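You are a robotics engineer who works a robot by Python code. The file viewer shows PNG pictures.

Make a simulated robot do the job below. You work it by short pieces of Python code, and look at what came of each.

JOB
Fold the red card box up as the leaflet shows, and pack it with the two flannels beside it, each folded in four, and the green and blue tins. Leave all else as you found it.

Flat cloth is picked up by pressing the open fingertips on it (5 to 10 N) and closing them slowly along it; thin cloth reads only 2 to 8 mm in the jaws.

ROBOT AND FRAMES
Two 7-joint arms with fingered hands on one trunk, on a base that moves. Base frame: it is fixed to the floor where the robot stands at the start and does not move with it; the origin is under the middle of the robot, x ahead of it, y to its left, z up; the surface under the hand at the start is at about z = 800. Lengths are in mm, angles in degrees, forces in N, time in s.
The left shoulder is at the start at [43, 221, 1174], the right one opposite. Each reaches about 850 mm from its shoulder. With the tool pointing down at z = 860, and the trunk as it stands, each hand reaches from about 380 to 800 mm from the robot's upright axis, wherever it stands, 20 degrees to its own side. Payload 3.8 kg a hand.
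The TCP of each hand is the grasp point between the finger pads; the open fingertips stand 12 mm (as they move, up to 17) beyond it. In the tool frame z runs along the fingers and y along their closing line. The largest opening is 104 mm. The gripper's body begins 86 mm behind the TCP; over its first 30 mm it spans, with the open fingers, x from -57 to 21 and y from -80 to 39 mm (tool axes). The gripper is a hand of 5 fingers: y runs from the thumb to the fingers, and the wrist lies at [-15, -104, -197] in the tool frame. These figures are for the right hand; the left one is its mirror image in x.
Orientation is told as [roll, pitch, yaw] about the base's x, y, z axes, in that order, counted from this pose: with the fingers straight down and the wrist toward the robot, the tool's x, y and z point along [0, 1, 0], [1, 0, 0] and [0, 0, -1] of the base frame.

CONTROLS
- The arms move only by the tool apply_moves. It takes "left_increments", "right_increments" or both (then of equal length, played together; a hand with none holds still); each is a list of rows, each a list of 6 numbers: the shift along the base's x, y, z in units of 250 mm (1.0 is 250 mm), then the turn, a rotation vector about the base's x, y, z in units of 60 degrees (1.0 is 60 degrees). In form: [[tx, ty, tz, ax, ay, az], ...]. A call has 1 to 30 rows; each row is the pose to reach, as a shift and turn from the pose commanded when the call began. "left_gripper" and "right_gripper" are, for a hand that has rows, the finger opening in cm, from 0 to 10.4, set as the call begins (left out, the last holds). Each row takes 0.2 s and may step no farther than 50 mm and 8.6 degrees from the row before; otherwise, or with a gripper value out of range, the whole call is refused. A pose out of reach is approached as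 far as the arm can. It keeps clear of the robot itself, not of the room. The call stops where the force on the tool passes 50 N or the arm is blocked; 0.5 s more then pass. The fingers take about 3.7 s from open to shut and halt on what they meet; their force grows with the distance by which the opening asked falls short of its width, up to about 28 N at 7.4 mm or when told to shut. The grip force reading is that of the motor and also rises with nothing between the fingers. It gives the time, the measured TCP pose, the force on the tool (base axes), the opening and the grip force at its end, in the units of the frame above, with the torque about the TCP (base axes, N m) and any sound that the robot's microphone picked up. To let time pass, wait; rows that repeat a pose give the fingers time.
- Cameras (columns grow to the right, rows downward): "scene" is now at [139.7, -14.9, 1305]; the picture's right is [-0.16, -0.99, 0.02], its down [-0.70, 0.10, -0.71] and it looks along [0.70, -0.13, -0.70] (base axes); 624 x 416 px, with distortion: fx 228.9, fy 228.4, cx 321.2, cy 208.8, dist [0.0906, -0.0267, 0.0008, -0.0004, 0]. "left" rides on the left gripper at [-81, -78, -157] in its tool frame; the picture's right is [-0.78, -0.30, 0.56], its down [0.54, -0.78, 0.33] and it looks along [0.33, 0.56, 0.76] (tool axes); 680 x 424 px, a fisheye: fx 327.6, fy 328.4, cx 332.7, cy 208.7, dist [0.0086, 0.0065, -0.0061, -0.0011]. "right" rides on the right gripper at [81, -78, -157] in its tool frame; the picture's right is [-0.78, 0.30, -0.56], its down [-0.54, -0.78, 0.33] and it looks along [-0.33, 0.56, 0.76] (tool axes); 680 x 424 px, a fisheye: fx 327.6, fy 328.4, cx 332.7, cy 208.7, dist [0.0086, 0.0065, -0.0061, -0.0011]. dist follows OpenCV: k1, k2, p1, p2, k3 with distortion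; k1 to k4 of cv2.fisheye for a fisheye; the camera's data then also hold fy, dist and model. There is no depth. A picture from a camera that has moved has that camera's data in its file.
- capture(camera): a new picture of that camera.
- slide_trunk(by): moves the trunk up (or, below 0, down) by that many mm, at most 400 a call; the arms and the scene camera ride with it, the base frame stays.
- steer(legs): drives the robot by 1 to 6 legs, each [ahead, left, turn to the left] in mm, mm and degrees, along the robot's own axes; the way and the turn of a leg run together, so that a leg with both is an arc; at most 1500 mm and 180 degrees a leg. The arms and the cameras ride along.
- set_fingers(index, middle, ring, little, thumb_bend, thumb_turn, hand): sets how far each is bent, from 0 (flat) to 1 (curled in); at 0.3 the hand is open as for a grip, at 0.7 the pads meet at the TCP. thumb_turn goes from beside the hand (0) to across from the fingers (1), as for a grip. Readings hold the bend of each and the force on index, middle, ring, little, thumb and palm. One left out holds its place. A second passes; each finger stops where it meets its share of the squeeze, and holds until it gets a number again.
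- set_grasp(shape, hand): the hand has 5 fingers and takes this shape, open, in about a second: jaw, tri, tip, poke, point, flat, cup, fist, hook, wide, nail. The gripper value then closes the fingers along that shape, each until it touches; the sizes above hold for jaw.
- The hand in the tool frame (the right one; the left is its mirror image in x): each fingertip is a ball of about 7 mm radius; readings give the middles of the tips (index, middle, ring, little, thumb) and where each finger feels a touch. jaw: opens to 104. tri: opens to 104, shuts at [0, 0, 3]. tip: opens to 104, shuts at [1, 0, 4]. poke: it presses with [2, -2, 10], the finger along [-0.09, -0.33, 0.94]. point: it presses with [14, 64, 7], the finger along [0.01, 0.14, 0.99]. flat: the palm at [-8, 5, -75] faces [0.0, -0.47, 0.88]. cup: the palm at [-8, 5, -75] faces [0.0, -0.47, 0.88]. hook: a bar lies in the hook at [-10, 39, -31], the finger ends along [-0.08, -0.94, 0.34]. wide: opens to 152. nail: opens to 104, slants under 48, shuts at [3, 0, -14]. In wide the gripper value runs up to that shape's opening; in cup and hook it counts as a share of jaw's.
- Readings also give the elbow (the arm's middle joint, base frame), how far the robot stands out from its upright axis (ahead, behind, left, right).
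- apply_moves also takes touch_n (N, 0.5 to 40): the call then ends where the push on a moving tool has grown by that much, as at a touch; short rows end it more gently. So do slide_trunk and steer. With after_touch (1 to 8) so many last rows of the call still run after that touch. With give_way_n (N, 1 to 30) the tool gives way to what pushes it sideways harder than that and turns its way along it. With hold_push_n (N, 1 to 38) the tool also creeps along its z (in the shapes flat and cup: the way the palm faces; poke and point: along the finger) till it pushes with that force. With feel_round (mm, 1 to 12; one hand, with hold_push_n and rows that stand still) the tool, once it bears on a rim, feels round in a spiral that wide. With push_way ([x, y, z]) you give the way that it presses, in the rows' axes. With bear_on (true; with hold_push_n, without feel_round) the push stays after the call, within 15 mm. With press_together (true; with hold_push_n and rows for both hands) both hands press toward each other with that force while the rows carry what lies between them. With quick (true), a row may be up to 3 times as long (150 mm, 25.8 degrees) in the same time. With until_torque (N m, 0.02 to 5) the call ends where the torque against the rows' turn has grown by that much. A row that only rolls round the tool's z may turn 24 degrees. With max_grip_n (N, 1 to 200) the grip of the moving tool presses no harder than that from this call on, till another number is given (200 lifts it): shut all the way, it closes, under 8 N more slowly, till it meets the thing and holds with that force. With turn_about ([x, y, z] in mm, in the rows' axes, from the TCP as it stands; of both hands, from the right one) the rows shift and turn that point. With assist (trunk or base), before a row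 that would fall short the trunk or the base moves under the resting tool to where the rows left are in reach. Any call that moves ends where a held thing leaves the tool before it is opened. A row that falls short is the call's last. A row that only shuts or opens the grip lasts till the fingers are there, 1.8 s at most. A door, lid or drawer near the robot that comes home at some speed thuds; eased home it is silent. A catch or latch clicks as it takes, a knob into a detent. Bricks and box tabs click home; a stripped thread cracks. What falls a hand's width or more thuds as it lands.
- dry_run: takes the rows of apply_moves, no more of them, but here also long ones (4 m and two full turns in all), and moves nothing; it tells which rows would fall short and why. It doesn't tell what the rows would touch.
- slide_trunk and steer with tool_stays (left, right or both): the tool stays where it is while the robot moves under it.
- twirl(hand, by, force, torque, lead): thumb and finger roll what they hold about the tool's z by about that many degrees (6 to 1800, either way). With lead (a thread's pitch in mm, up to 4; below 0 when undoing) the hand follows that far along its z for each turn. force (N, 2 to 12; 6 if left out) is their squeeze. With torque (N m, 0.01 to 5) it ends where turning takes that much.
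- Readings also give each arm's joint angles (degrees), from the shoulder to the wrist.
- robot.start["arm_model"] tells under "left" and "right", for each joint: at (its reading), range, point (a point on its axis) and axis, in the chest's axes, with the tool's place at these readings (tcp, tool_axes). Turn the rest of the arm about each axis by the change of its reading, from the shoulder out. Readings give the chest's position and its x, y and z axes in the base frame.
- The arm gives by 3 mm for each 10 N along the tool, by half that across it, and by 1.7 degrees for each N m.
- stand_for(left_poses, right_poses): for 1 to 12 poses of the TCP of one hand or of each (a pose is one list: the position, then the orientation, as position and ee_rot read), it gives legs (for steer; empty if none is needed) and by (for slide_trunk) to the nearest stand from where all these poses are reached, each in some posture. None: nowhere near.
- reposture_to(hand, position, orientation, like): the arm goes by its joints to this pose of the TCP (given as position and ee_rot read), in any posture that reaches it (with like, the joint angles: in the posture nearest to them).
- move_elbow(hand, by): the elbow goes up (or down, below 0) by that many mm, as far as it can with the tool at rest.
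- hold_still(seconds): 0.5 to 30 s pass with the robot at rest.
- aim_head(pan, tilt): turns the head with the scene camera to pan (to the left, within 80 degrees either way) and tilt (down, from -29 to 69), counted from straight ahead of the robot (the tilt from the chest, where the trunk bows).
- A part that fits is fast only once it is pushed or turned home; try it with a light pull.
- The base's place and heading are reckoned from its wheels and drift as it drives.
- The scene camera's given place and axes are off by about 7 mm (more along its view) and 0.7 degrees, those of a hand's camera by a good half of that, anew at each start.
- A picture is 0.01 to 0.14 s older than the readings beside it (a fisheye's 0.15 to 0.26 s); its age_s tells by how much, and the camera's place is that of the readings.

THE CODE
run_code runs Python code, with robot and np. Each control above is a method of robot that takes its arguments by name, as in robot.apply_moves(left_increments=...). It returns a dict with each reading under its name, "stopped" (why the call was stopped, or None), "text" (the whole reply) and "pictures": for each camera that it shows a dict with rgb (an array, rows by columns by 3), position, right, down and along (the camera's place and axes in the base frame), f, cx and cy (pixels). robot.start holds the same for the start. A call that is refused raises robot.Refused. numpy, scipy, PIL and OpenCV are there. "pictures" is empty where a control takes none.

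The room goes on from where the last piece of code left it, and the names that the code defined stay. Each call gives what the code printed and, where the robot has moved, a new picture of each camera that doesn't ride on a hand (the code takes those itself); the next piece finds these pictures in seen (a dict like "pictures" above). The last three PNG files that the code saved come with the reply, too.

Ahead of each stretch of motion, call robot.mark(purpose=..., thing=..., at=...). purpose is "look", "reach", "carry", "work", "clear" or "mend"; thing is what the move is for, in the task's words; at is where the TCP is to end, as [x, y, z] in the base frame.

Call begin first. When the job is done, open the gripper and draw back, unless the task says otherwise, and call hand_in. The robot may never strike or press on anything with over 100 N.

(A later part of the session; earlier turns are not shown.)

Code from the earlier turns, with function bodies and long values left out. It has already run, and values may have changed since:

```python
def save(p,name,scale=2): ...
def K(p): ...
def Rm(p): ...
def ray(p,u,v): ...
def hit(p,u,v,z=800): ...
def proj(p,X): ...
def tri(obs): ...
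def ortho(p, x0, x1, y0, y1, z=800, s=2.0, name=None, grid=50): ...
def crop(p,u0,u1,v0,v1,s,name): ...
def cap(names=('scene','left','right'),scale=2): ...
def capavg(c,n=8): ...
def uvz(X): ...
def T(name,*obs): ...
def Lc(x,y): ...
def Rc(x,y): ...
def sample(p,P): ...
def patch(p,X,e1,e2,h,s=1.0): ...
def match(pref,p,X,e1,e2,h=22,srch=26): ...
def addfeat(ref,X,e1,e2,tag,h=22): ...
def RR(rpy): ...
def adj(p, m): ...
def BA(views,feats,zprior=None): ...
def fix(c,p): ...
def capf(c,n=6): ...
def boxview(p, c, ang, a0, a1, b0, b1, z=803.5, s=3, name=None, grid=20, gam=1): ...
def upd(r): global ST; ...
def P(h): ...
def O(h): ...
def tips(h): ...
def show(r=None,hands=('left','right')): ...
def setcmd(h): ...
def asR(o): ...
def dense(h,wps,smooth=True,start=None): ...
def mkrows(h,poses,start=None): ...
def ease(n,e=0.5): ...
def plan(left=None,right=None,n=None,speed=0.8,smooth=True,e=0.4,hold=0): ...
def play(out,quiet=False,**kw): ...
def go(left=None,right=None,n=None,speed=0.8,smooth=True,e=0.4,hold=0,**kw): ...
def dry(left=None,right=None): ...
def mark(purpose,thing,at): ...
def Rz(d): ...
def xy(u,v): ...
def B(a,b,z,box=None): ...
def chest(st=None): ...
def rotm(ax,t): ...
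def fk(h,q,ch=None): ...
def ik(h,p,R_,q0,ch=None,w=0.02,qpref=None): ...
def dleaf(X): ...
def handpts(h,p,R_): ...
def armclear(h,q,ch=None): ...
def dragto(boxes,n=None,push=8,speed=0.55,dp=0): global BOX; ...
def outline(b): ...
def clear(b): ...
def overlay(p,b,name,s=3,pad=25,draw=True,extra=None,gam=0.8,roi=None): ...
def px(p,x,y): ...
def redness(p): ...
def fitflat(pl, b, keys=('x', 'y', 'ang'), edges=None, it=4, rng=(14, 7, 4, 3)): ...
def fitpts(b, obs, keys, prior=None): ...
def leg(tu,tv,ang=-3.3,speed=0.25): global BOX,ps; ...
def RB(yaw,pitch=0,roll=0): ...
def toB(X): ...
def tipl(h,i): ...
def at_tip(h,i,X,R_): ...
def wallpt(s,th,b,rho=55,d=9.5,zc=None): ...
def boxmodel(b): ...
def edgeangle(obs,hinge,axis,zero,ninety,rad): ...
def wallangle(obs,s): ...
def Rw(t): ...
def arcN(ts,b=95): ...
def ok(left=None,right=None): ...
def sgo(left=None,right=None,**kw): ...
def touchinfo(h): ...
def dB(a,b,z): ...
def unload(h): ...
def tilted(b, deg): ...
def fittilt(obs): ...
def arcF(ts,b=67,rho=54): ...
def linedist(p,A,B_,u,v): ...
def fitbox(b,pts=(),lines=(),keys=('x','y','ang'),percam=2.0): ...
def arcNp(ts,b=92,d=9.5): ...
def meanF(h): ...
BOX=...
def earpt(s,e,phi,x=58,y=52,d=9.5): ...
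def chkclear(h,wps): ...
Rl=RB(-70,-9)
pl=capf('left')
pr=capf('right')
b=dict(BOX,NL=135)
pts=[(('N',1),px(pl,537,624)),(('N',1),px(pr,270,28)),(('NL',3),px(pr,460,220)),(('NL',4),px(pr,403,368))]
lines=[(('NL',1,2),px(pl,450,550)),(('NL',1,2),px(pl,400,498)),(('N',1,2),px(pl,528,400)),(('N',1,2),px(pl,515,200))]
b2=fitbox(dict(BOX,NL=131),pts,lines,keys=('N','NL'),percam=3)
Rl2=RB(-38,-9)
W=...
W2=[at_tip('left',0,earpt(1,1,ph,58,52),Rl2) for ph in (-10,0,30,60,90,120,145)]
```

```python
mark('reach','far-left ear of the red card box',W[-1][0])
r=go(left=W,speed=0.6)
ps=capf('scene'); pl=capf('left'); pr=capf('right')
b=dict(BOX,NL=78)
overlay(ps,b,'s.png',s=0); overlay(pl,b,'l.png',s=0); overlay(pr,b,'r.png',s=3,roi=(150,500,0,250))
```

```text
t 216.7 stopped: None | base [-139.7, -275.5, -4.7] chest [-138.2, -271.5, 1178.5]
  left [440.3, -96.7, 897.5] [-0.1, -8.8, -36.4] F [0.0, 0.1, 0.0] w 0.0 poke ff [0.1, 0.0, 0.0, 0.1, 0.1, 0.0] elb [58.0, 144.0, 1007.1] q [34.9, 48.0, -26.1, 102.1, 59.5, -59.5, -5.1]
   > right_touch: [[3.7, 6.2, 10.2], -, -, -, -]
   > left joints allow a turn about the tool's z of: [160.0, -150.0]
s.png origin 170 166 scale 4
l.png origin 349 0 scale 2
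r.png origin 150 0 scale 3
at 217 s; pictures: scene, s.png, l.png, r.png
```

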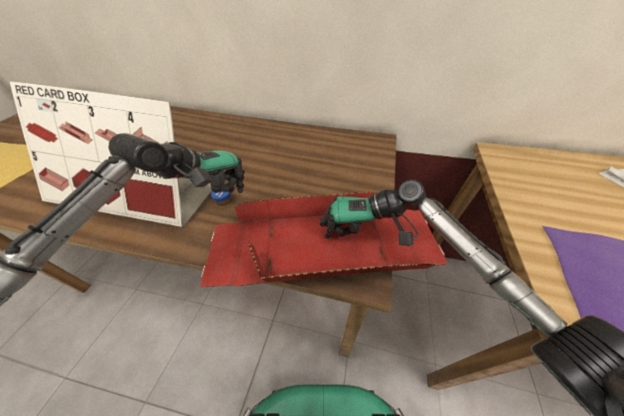

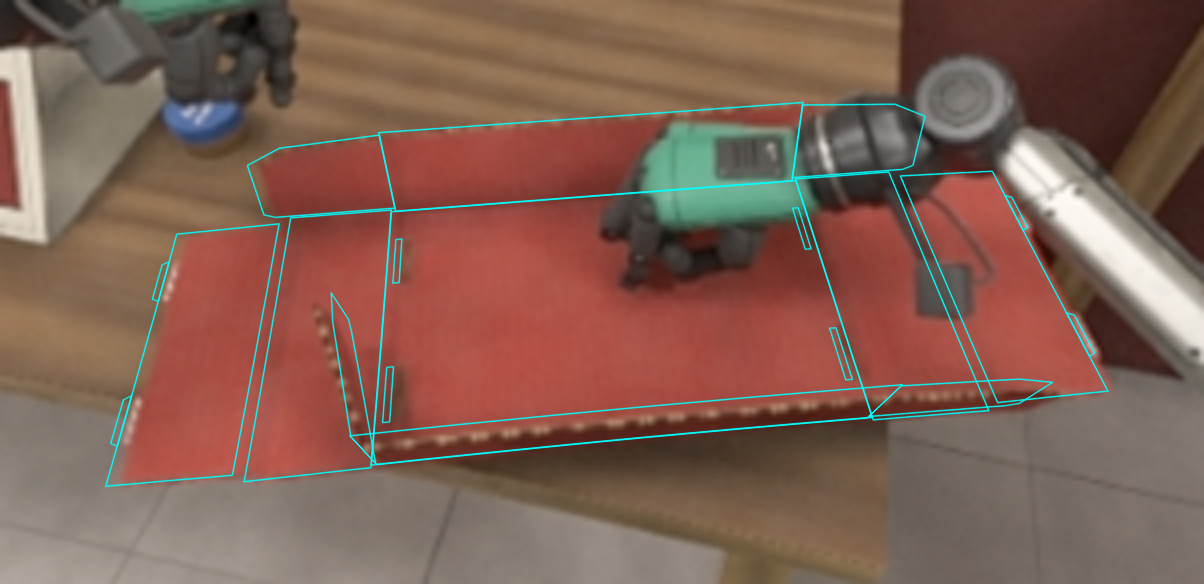

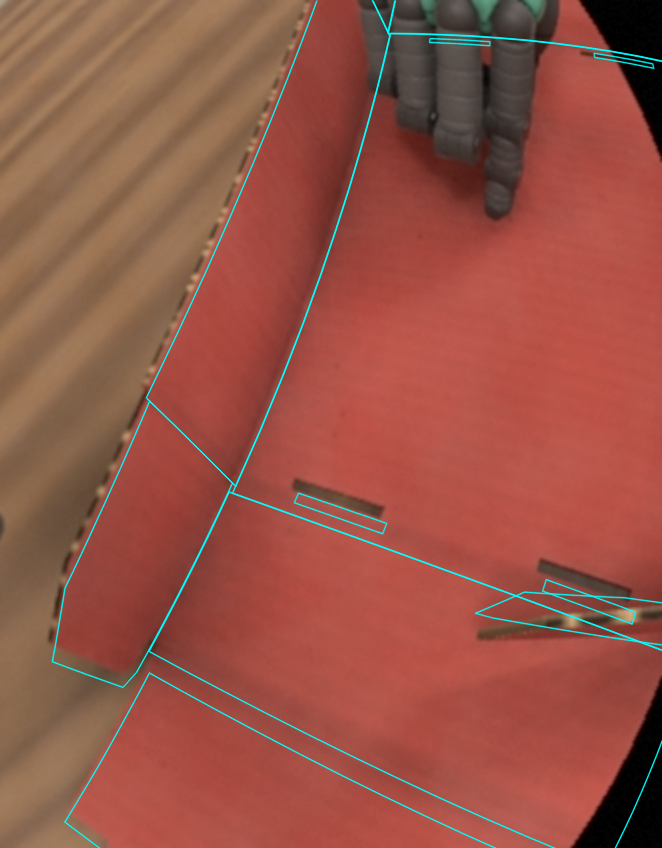

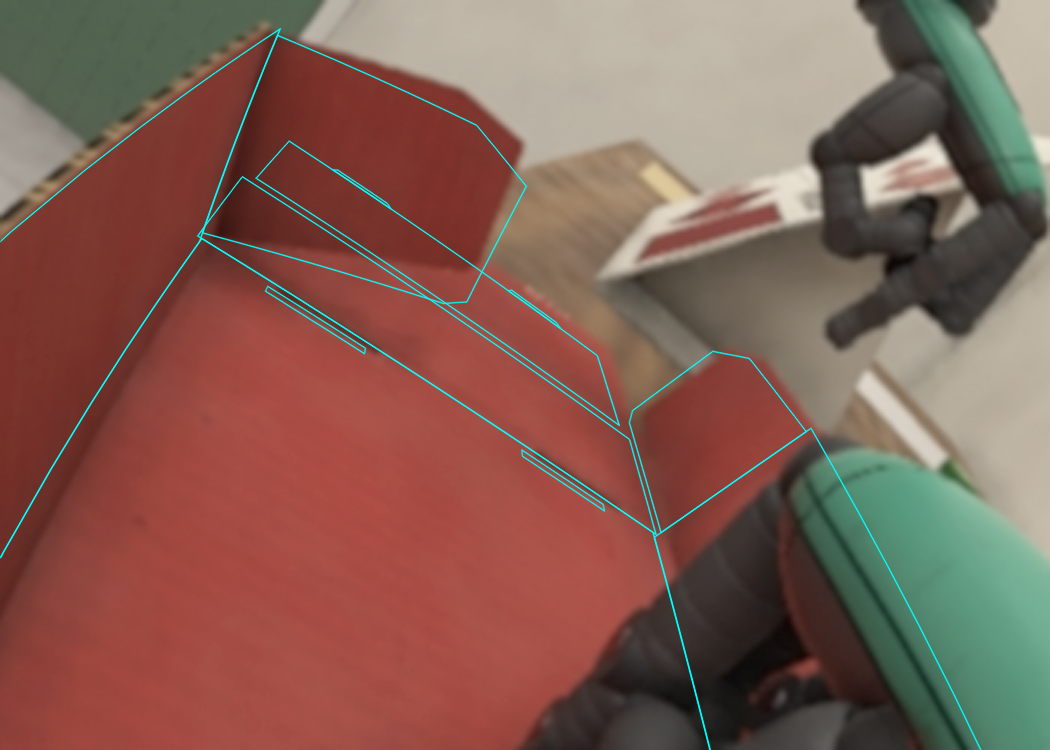

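```python
BOX['N']=72; BOX['NL']=68
offL=dB(0,-4,0)
path=[(-12,52,54),(0,50,54),(30,48,54),(60,46,54),(90,47,54),(110,52,53),(125,58,52),(138,64,50)]
W2=[at_tip('left',0,earpt(1,1,ph,x,y)+offL,Rl2) for ph,x,y in path]
print([toB(earpt(1,1,ph,x,y)+offL)[0] for ph,x,y in path])
mark('work','far-left ear of the red card box',W2[-1][0])
r=sgo(left=W2,speed=0.35,hold=2)
touchinfo('left')
ps=capf('scene'); pl=capf('left'); pr=capf('right')
b=dict(BOX,FL=135)
overlay(ps,b,'s.png',s=0); overlay(pl,b,'l.png',s=0); overlay(pr,b,'r.png',s=3,roi=(150,500,0,250))
```

```text
[array([121.2, 185.9, 855.2]), array([110.7, 187. , 857. ]), array([ 85.8, 183.3, 861.4]), array([ 66.8, 168.2, 864.8]), array([ 55.1, 146.5, 866.8]), array([ 49.9, 128.1, 866.7]), array([ 48.9, 111.5, 865.9]), array([ 51.6,  95.8, 863.4])]
t 219.7 stopped: None | base [-139.7, -275.5, -4.7] chest [-138.3, -271.5, 1178.5]
  left [373.0, -201.5, 865.2] [0.0, -9.1, -36.5] F [-0.4, 0.4, 0.4] w 0.0 poke ff [0.6, 0.0, 0.1, 0.0, 0.1, 0.1] elb [44.1, 112.8, 967.1] q [28.4, 40.2, -33.3, 115.4, 38.3, -61.7, 12.3]
   > left_mean force: [-0.33, 0.41, 0.56]
   > left_touch: [[-3.6, 12.3, -8.7], -, -, -, -]
   > right_mean force: [1.66, -1.45, 17.65]
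   > right_touch: [[4.2, 6.0, 9.7], -, -, -, -]
   > left joints allow a turn about the tool's z of: [190.0, -110.0]
left finger 0 touch at [ 57.3  89.7 875.7] tip [ 50.   98.  862.7] offset(tool) [ -2.1  12.8 -11.2] N 0.6
s.png origin 170 166 scale 4
l.png origin 218 0 scale 2
r.png origin 150 0 scale 3
at 220 s; pictures: scene, s.png, l.png, r.png
```

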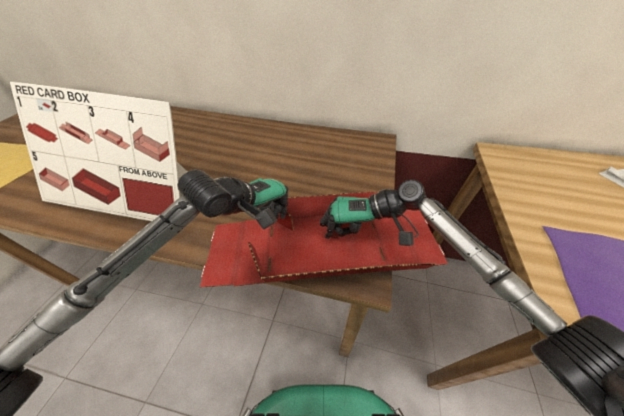

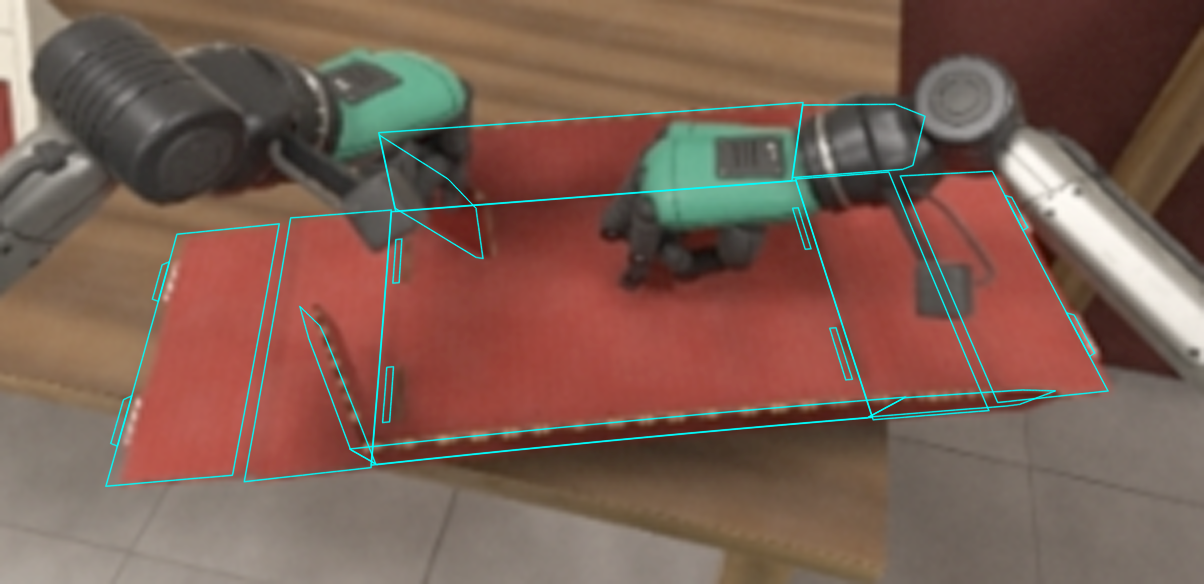

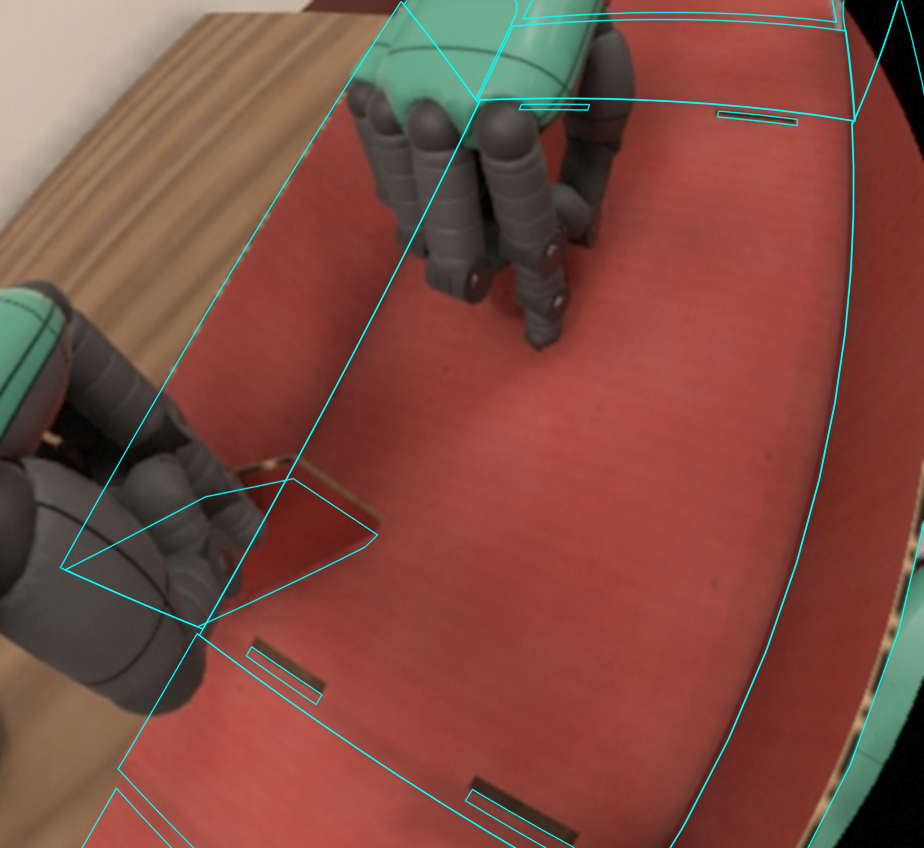

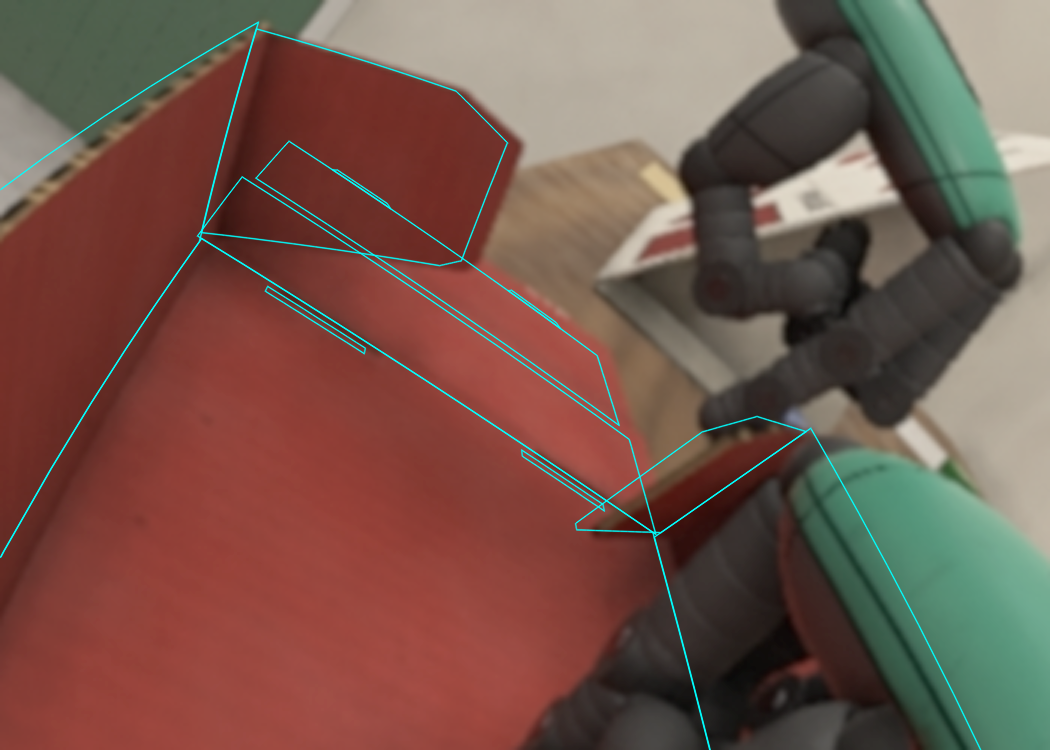

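```python
Rpl=RB(-80,-22); Rr=RB(70,-9)
WL1=[at_tip('left',0,earpt(1,1,ph,x,y)+offL,Rl2) for ph,x,y in[(125,60,52),(105,56,55)]]+[at_tip('left',0,earpt(1,1,80,54,62)+offL,Rl2),at_tip('left',0,B(45,160,905),RB(-45,-10))]
WL2=[at_tip('left',0,B(25,100,900),RB(-65,-16)),at_tip('left',0,B(10,15,865),Rpl),at_tip('left',0,B(8,0,822),Rpl)]
offR=dB(1,0,3)
unload('right')
WR=[at_tip('right',0,B(10,-15,860),RB(80,-22)),at_tip('right',0,B(-30,-100,910),RB(76,-14)),at_tip('right',0,B(-100,-180,910),Rr),at_tip('right',0,B(-133,-188,893),Rr)]
pathN=[(-12,52,54),(0,50,54),(30,48,54),(60,46,54),(90,47,54),(110,52,53),(125,58,52),(139,64,50)]
WR2=[at_tip('right',0,earpt(-1,-1,ph,x,y)+offR,Rr) for ph,x,y in pathN]
print([toB(earpt(-1,-1,ph,x,y)+offR)[0] for ph,x,y in pathN])
chkclear('left',WL1+WL2); print(ok(left=WL1+WL2), ok(right=WR+WR2))
```

```text
[array([-126.8, -189.9,  853.6]), array([-116.7, -191. ,  856.9]), array([ -92.7, -187.3,  864.7]), array([ -74.3, -172.2,  870.7]), array([ -63. , -150.5,  874.4]), array([ -57.8, -132.1,  875. ]), array([ -56.7, -115.5,  874.3]), array([-59.7, -98.9, 871.2])]
leaflet clearance [(186, 232), (171, 225), (150, 214), (154, 218), (180, 202), (174, 195), (174, 195)]
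True True
at 220 s; pictures: scene
```

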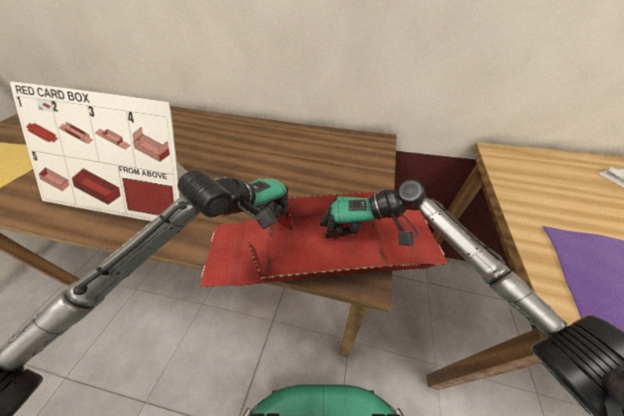

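```python
mark('clear','far-left ear of the red card box',WL1[-1][0])
r=go(left=WL1,speed=0.5,quiet=True)
unload('right')
mark('reach','floor and near-right ear of the red card box',WL2[-1][0])
r=go(left=WL2,right=WR,speed=0.7)
mark('work','hold the floor of the red card box down',at_tip('left',0,B(8,0,811),Rpl)[0])
r=go(left=[at_tip('left',0,B(8,0,804),Rpl)],n=4,touch_n=4)
ps=capf('scene'); pl=capf('left'); pr=capf('right')
b=dict(BOX,FL=72)
overlay(ps,b,'s.png',s=0); overlay(pl,b,'l.png',s=0); overlay(pr,b,'r.png',s=0)
```

```text
t 224.1 stopped: None | base [-139.7, -275.5, -4.7] chest [-136.4, -271.4, 1178.6]
  left [333.8, -300.5, 823.8] [0.2, -22.0, -78.7] F [-0.2, -0.1, -0.1] w 0.0 poke ff [0.1, 0.0, 0.0, 0.0, 0.0, 0.1] elb [57.0, 73.8, 948.1] q [30.4, 31.9, -38.5, 98.3, 80.1, -52.1, -49.1]
  right [195.7, -498.8, 892.9] [0.0, -8.4, 71.4] F [0.4, 0.0, -0.4] w 0.0 poke ff [0.1, 0.1, 0.0, 0.1, 0.1, 0.0] elb [-130.9, -768.0, 1067.9] q [-6.7, 69.3, 1.7, 127.6, 99.7, -60.4, -49.8]
   > left joints allow a turn about the tool's z of: [150.0, -120.0]
   > right joints allow a turn about the tool's z of: [40.0, -160.0]
t 225.5 stopped: stopped in row 4 (left hand): the force on the tool changed by as much as was asked; the commanded pose now lies on the row's line, as far along as the tool got | base [-139.7, -275.5, -4.7] chest [-136.6, -271.4, 1178.6]
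  left [334.8, -299.3, 814.7] [0.2, -22.0, -78.7] F [-0.2, 0.2, 1.0] w 0.0 poke ff [1.2, 0.0, 0.1, 0.0, 0.0, 0.0] elb [55.1, 72.0, 945.9] q [29.9, 31.5, -38.6, 96.9, 80.5, -51.6, -50.8]
   > left_touch: [[-4.0, 0.4, 10.1], -, -, -, -]
   > left joints allow a turn about the tool's z of: [150.0, -120.0]
   > stopped in row 4 (left hand): the force on the tool changed by as much as was asked; the commanded pose now lies on the row's line, as far along as the tool got
s.png origin 170 166 scale 4
l.png origin 77 0 scale 2
r.png origin 277 0 scale 2
at 225 s; pictures: scene, s.png, l.png, r.png
```

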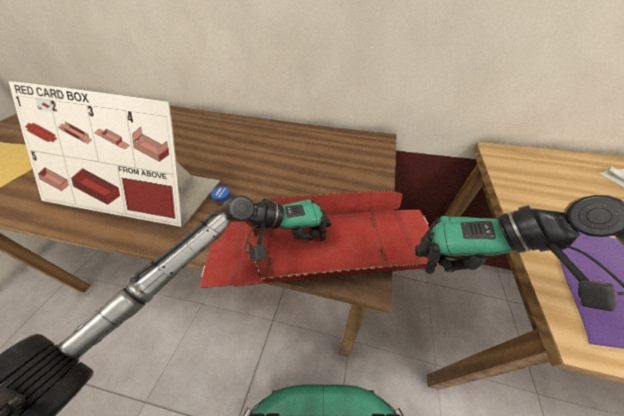

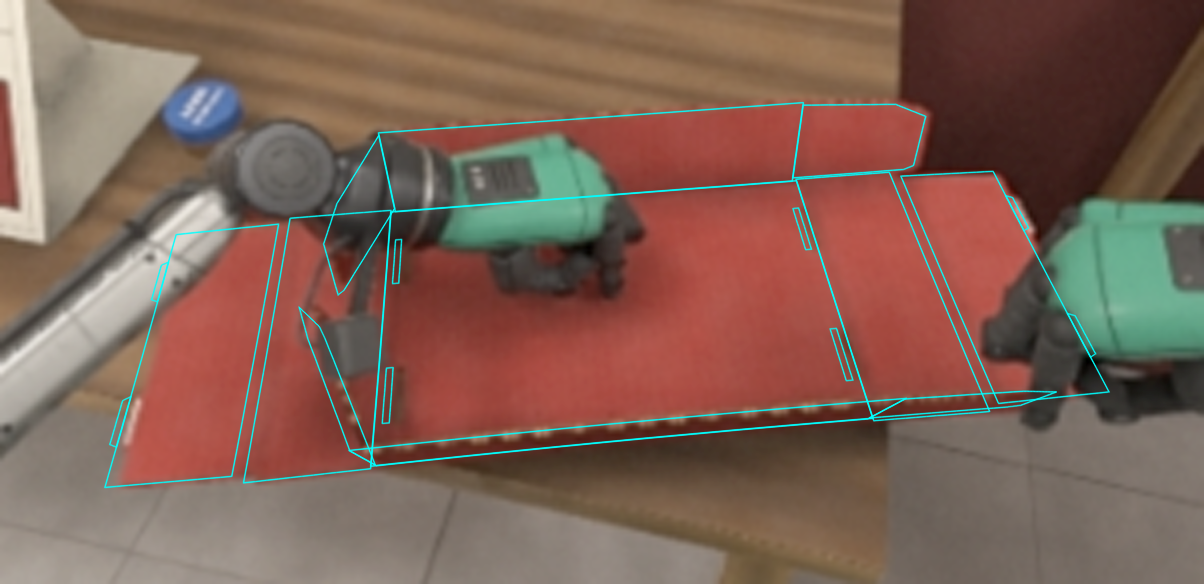

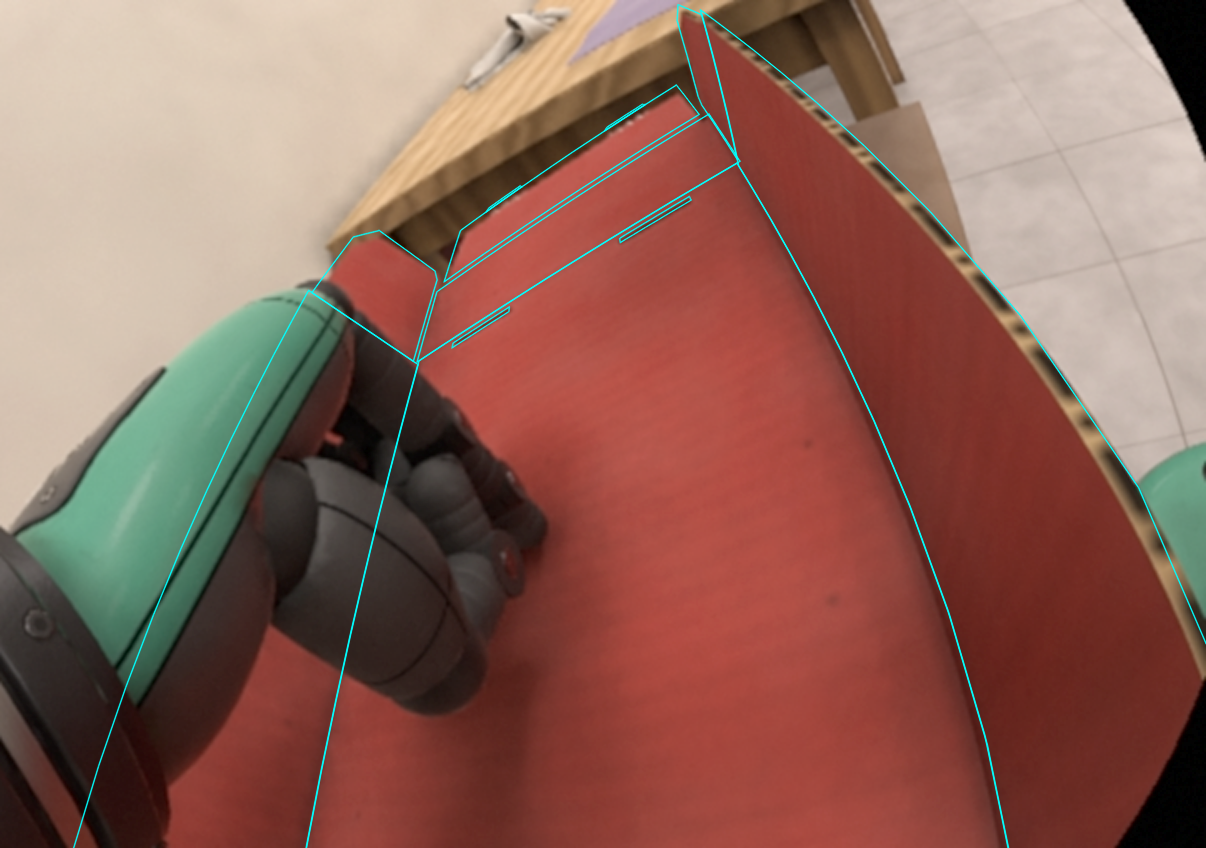

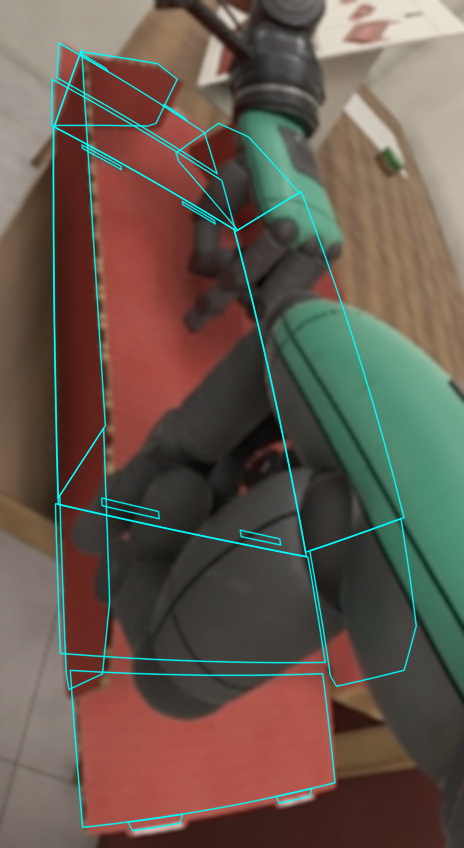

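```python
r=upd(robot.apply_moves(left_increments=[[0]*6]*4,hold_push_n=15,bear_on=True)); setcmd('left'); show(r,('left',))
WR2=[at_tip('right',0,earpt(-1,-1,ph,x,y)+offR+dB(0,-1,0),Rr) for ph,x,y in pathN]
mark('work','near-right ear of the red card box',WR2[-1][0])
r=sgo(right=WR2,speed=0.35,hold=2)
touchinfo('right')
ps=capf('scene'); pl=capf('left'); pr=capf('right')
b=dict(BOX,FL=72,NR=135)
overlay(ps,b,'s.png',s=0); overlay(pl,b,'l.png',s=0); overlay(pr,b,'r.png',s=0)
```

```text
t 226.8 stopped: None | base [-139.7, -275.4, -4.7] chest [-138.2, -271.2, 1178.5]
  left [335.0, -299.4, 814.5] [0.3, -22.6, -78.6] F [-2.2, 1.9, 13.9] w 0.0 poke ff [14.1, 0.0, 0.0, 0.0, 0.0, 0.0] elb [54.0, 71.9, 945.9] q [29.7, 31.3, -38.4, 96.4, 81.2, -51.3, -51.7]
   > left_mean force: [-1.87, 1.37, 11.62]
   > left_touch: [[-4.8, 3.7, 10.8], -, -, -, -]
   > right_mean force: [0.17, 0.21, -0.39]
   > left joints allow a turn about the tool's z of: [150.0, -120.0]
t 230.6 stopped: None | base [-139.7, -275.4, -4.7] chest [-138.4, -271.0, 1178.5]
  right [269.0, -402.6, 871.6] [0.1, -8.4, 71.5] F [0.6, 0.0, -0.3] w 0.0 poke ff [0.4, 0.0, 0.0, 0.0, 0.0, 0.0] elb [-32.0, -701.1, 983.0] q [26.9, 45.8, -29.4, 115.9, 78.5, -68.3, -37.5]
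   > left_mean force: [-3.58, 3.16, 15.65]
   > left_touch: [[-3.8, 4.1, 11.0], -, -, -, -]
   > right_mean force: [0.57, -0.3, -0.31]
   > right_touch: [[7.1, 3.4, 4.1], -, -, -, -]
   > right joints allow a turn about the tool's z of: [140.0, -160.0]
right finger 0 touch at [-63.5 -93.  868.1] tip [-60.2 -97.2 868.2] offset(tool) [4.5 2.7 0.6] N 0.4
s.png origin 171 166 scale 5
l.png origin 74 0 scale 2
r.png origin 203 0 scale 2
at 231 s; pictures: scene, s.png, l.png, r.png
```

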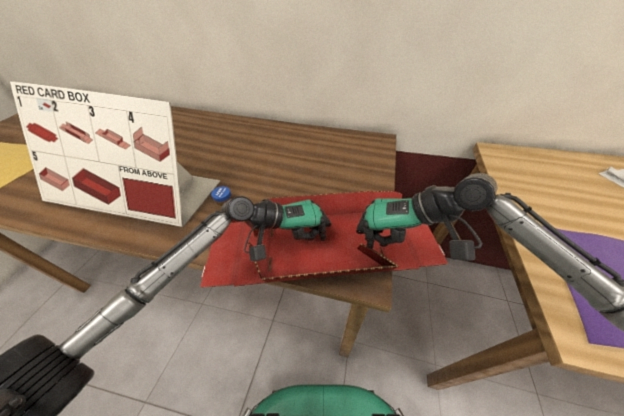

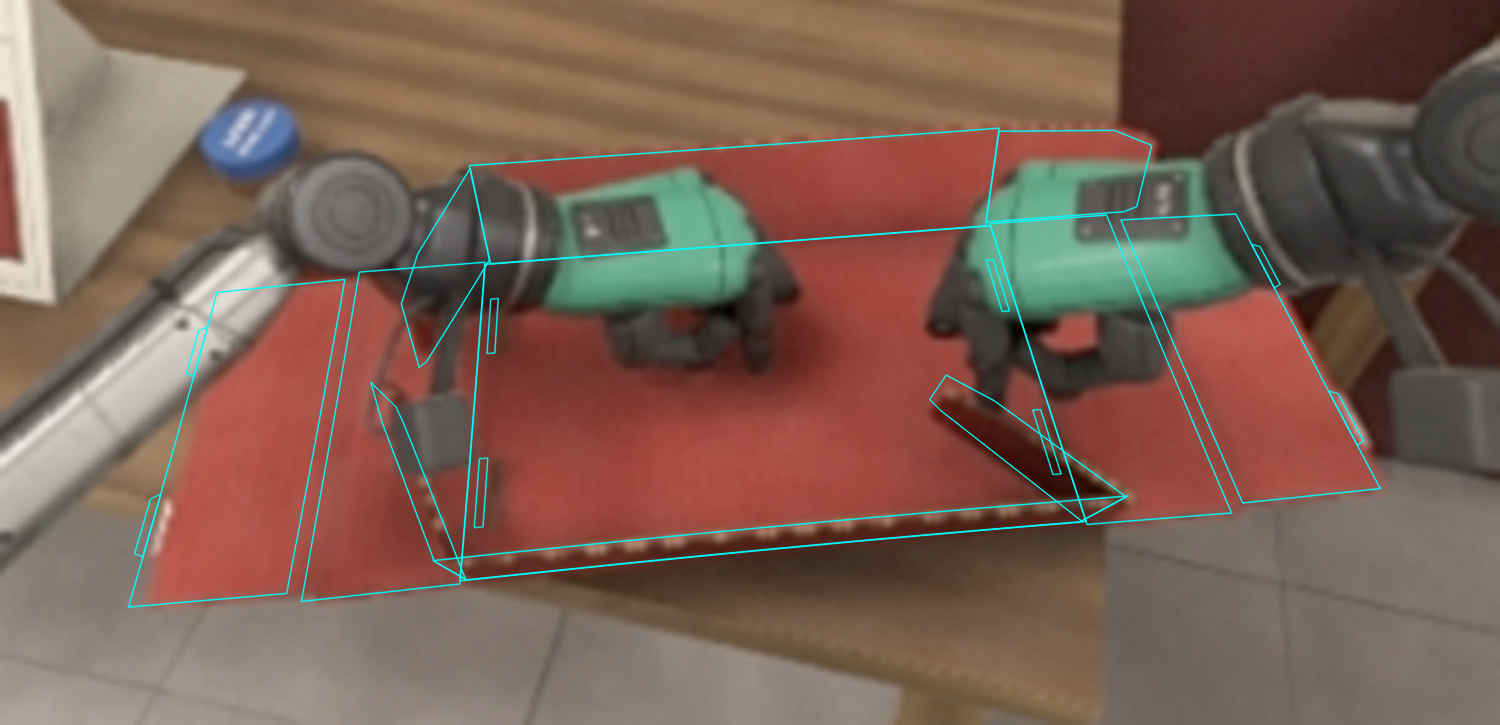

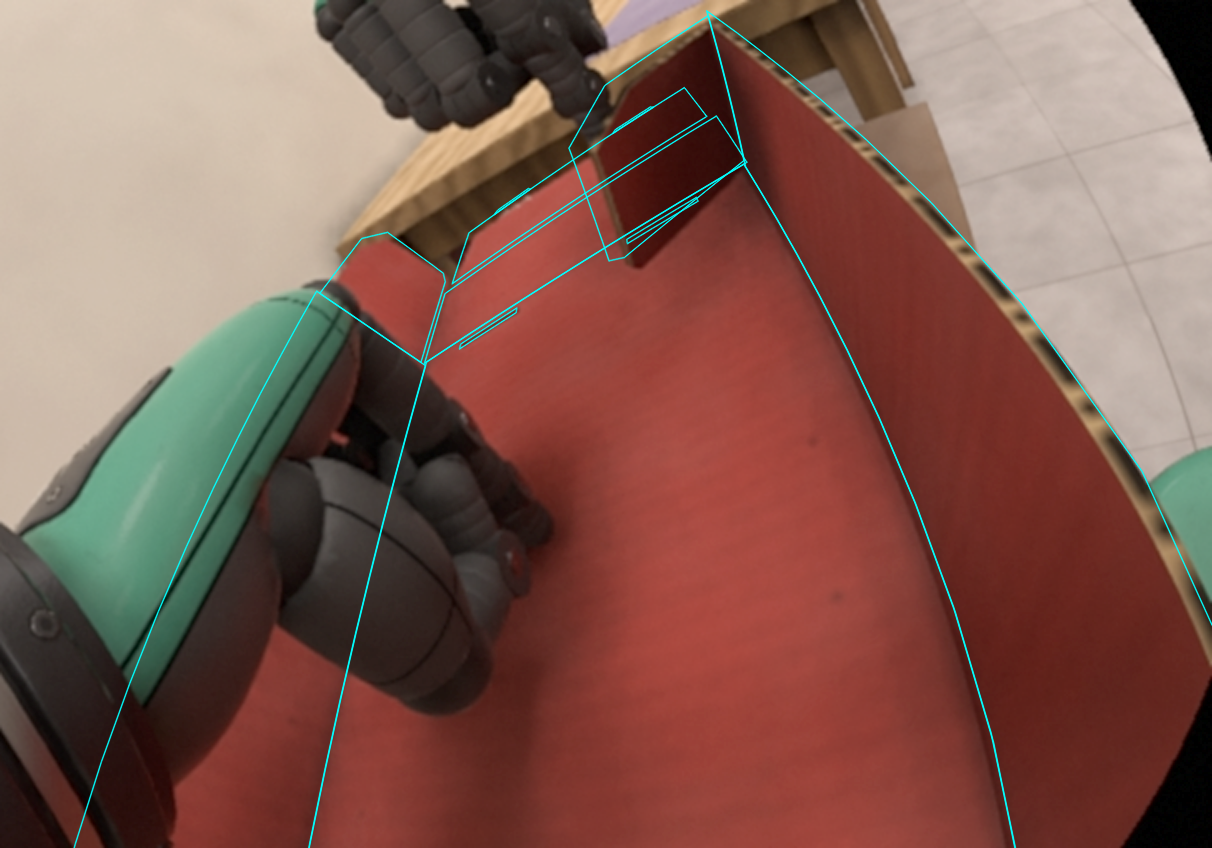

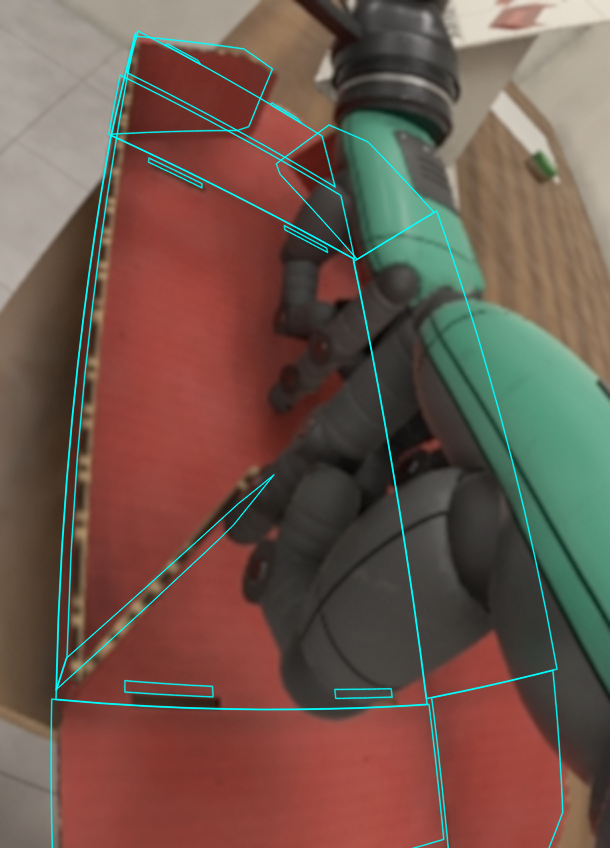

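```python
Rr2=RB(45,-9); offR=dB(2,-3,3)
W=[at_tip('right',0,earpt(-1,-1,ph,x,y)+offR,Rr) for ph,x,y in[(125,60,52),(105,56,55),(80,54,62)]]+[at_tip('right',0,B(-25,-178,906),RB(66,-9)),at_tip('right',0,B(60,-192,908),RB(55,-9)),at_tip('right',0,B(122,-192,898),Rr2)]
W2=[at_tip('right',0,earpt(1,-1,ph,x,y)+offR,Rr2) for ph,x,y in path]
print(ok(right=W+W2))
mark('reach','far-right ear of the red card box',W2[0][0])
r=go(right=W+[W2[0]],speed=0.6,quiet=True)
mark('work','far-right ear of the red card box',W2[-1][0])
r=go(right=W2[1:],speed=0.35,hold=2)
touchinfo('right')
ps=capf('scene'); pl=capf('left'); pr=capf('right')
b=dict(BOX,FL=72,NR=72,FR=135)
overlay(ps,b,'s.png',s=0); overlay(pl,b,'l.png',s=0); overlay(pr,b,'r.png',s=0)
```

```text
True
t 235.8 stopped: None | base [-139.7, -275.4, -4.7] chest [-138.4, -270.9, 1179.5]
  right [381.1, -405.9, 866.4] [-0.1, -8.1, 46.4] F [-0.2, -0.2, -0.2] w 0.0 poke ff [0.4, 0.1, 0.1, 0.0, 0.0, 0.1] elb [19.0, -664.1, 977.1] q [37.3, 36.1, -35.1, 102.0, 58.7, -62.0, -15.4]
   > left_mean force: [-2.51, 3.49, 14.6]
   > left_touch: [[-4.8, 3.6, 11.2], -, -, -, -]
   > right_mean force: [-0.09, -0.22, -0.26]
   > right_touch: [[4.7, 8.3, 4.3], -, -, -, -]
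   > right joints allow a turn about the tool's z of: [130.0, -160.0]
right finger 0 touch at [ 56.7 -95.9 863.3] tip [  52.5 -103.5  863.4] offset(tool) [2.4 8.3 1.3] N 0.4
s.png origin 171 166 scale 5
l.png origin 75 0 scale 2
r.png origin 11 0 scale 2
at 236 s; pictures: scene, s.png, l.png, r.png
```

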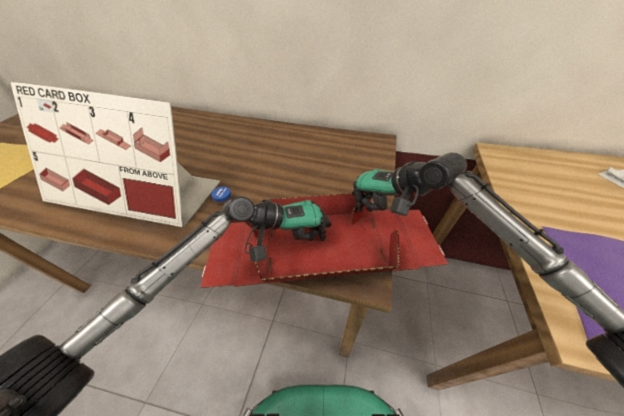

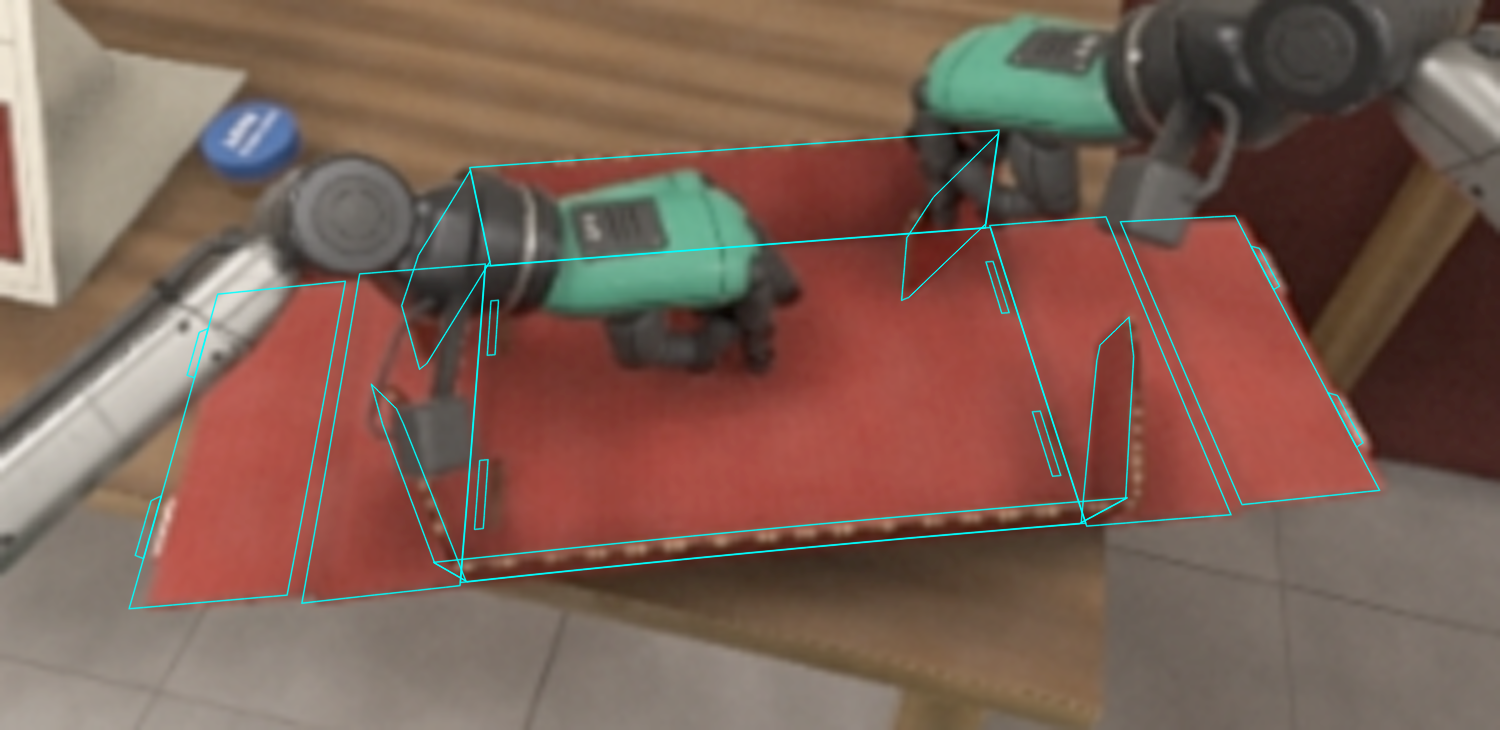

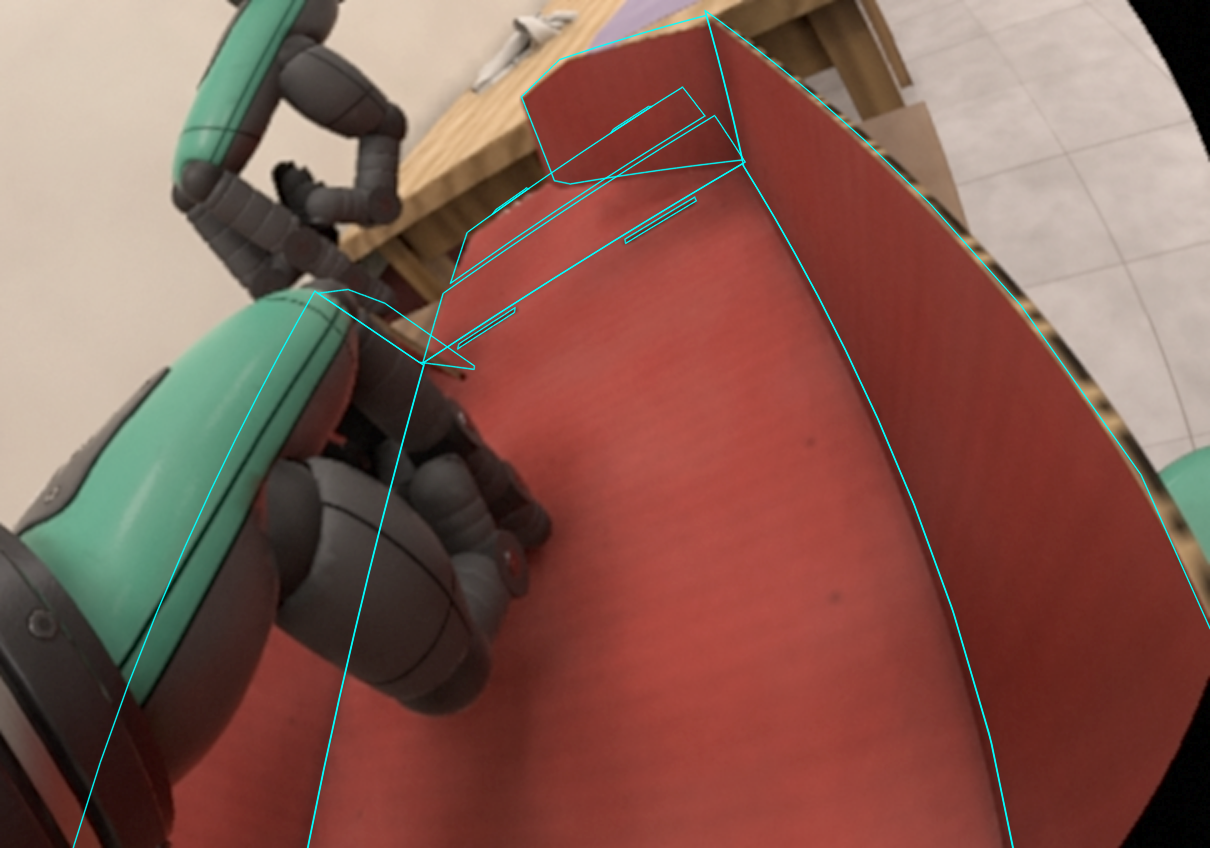

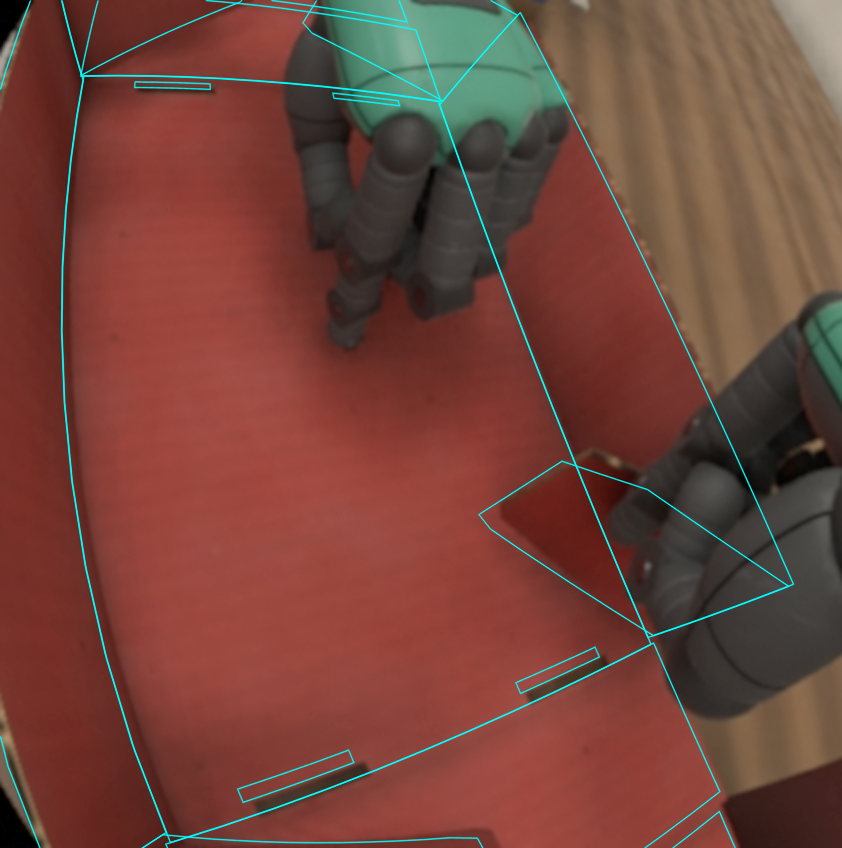

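```python
overlay(ps,b,'s.png',s=4,roi=(370,624,120,400),draw=False)
overlay(pl,b,'l.png',s=4,roi=(200,480,0,200),draw=False)
for u,v in[(477,147),(520,250),(568,366),(396,136),(392,308)]: X=hit(ps,u,v,802); print(toB(X),uvz(X))
```

```text
s.png origin 370 120 scale 4
l.png origin 200 0 scale 4
[[ 364.3 -611.6  802. ]] [ 940.4 -655.   802. ]
[[ -64.  -476.4  802. ]] [ 491.4 -664.2  802. ]
[[-290.8 -401.1  802. ]] [ 252.4 -665.6  802. ]
[[ 476.6 -346.6  802. ]] [ 961.9 -368.1  802. ]
[[-173.5 -128.6  802. ]] [ 276.2 -369.9  802. ]
at 236 s; pictures: s.png, l.png
```

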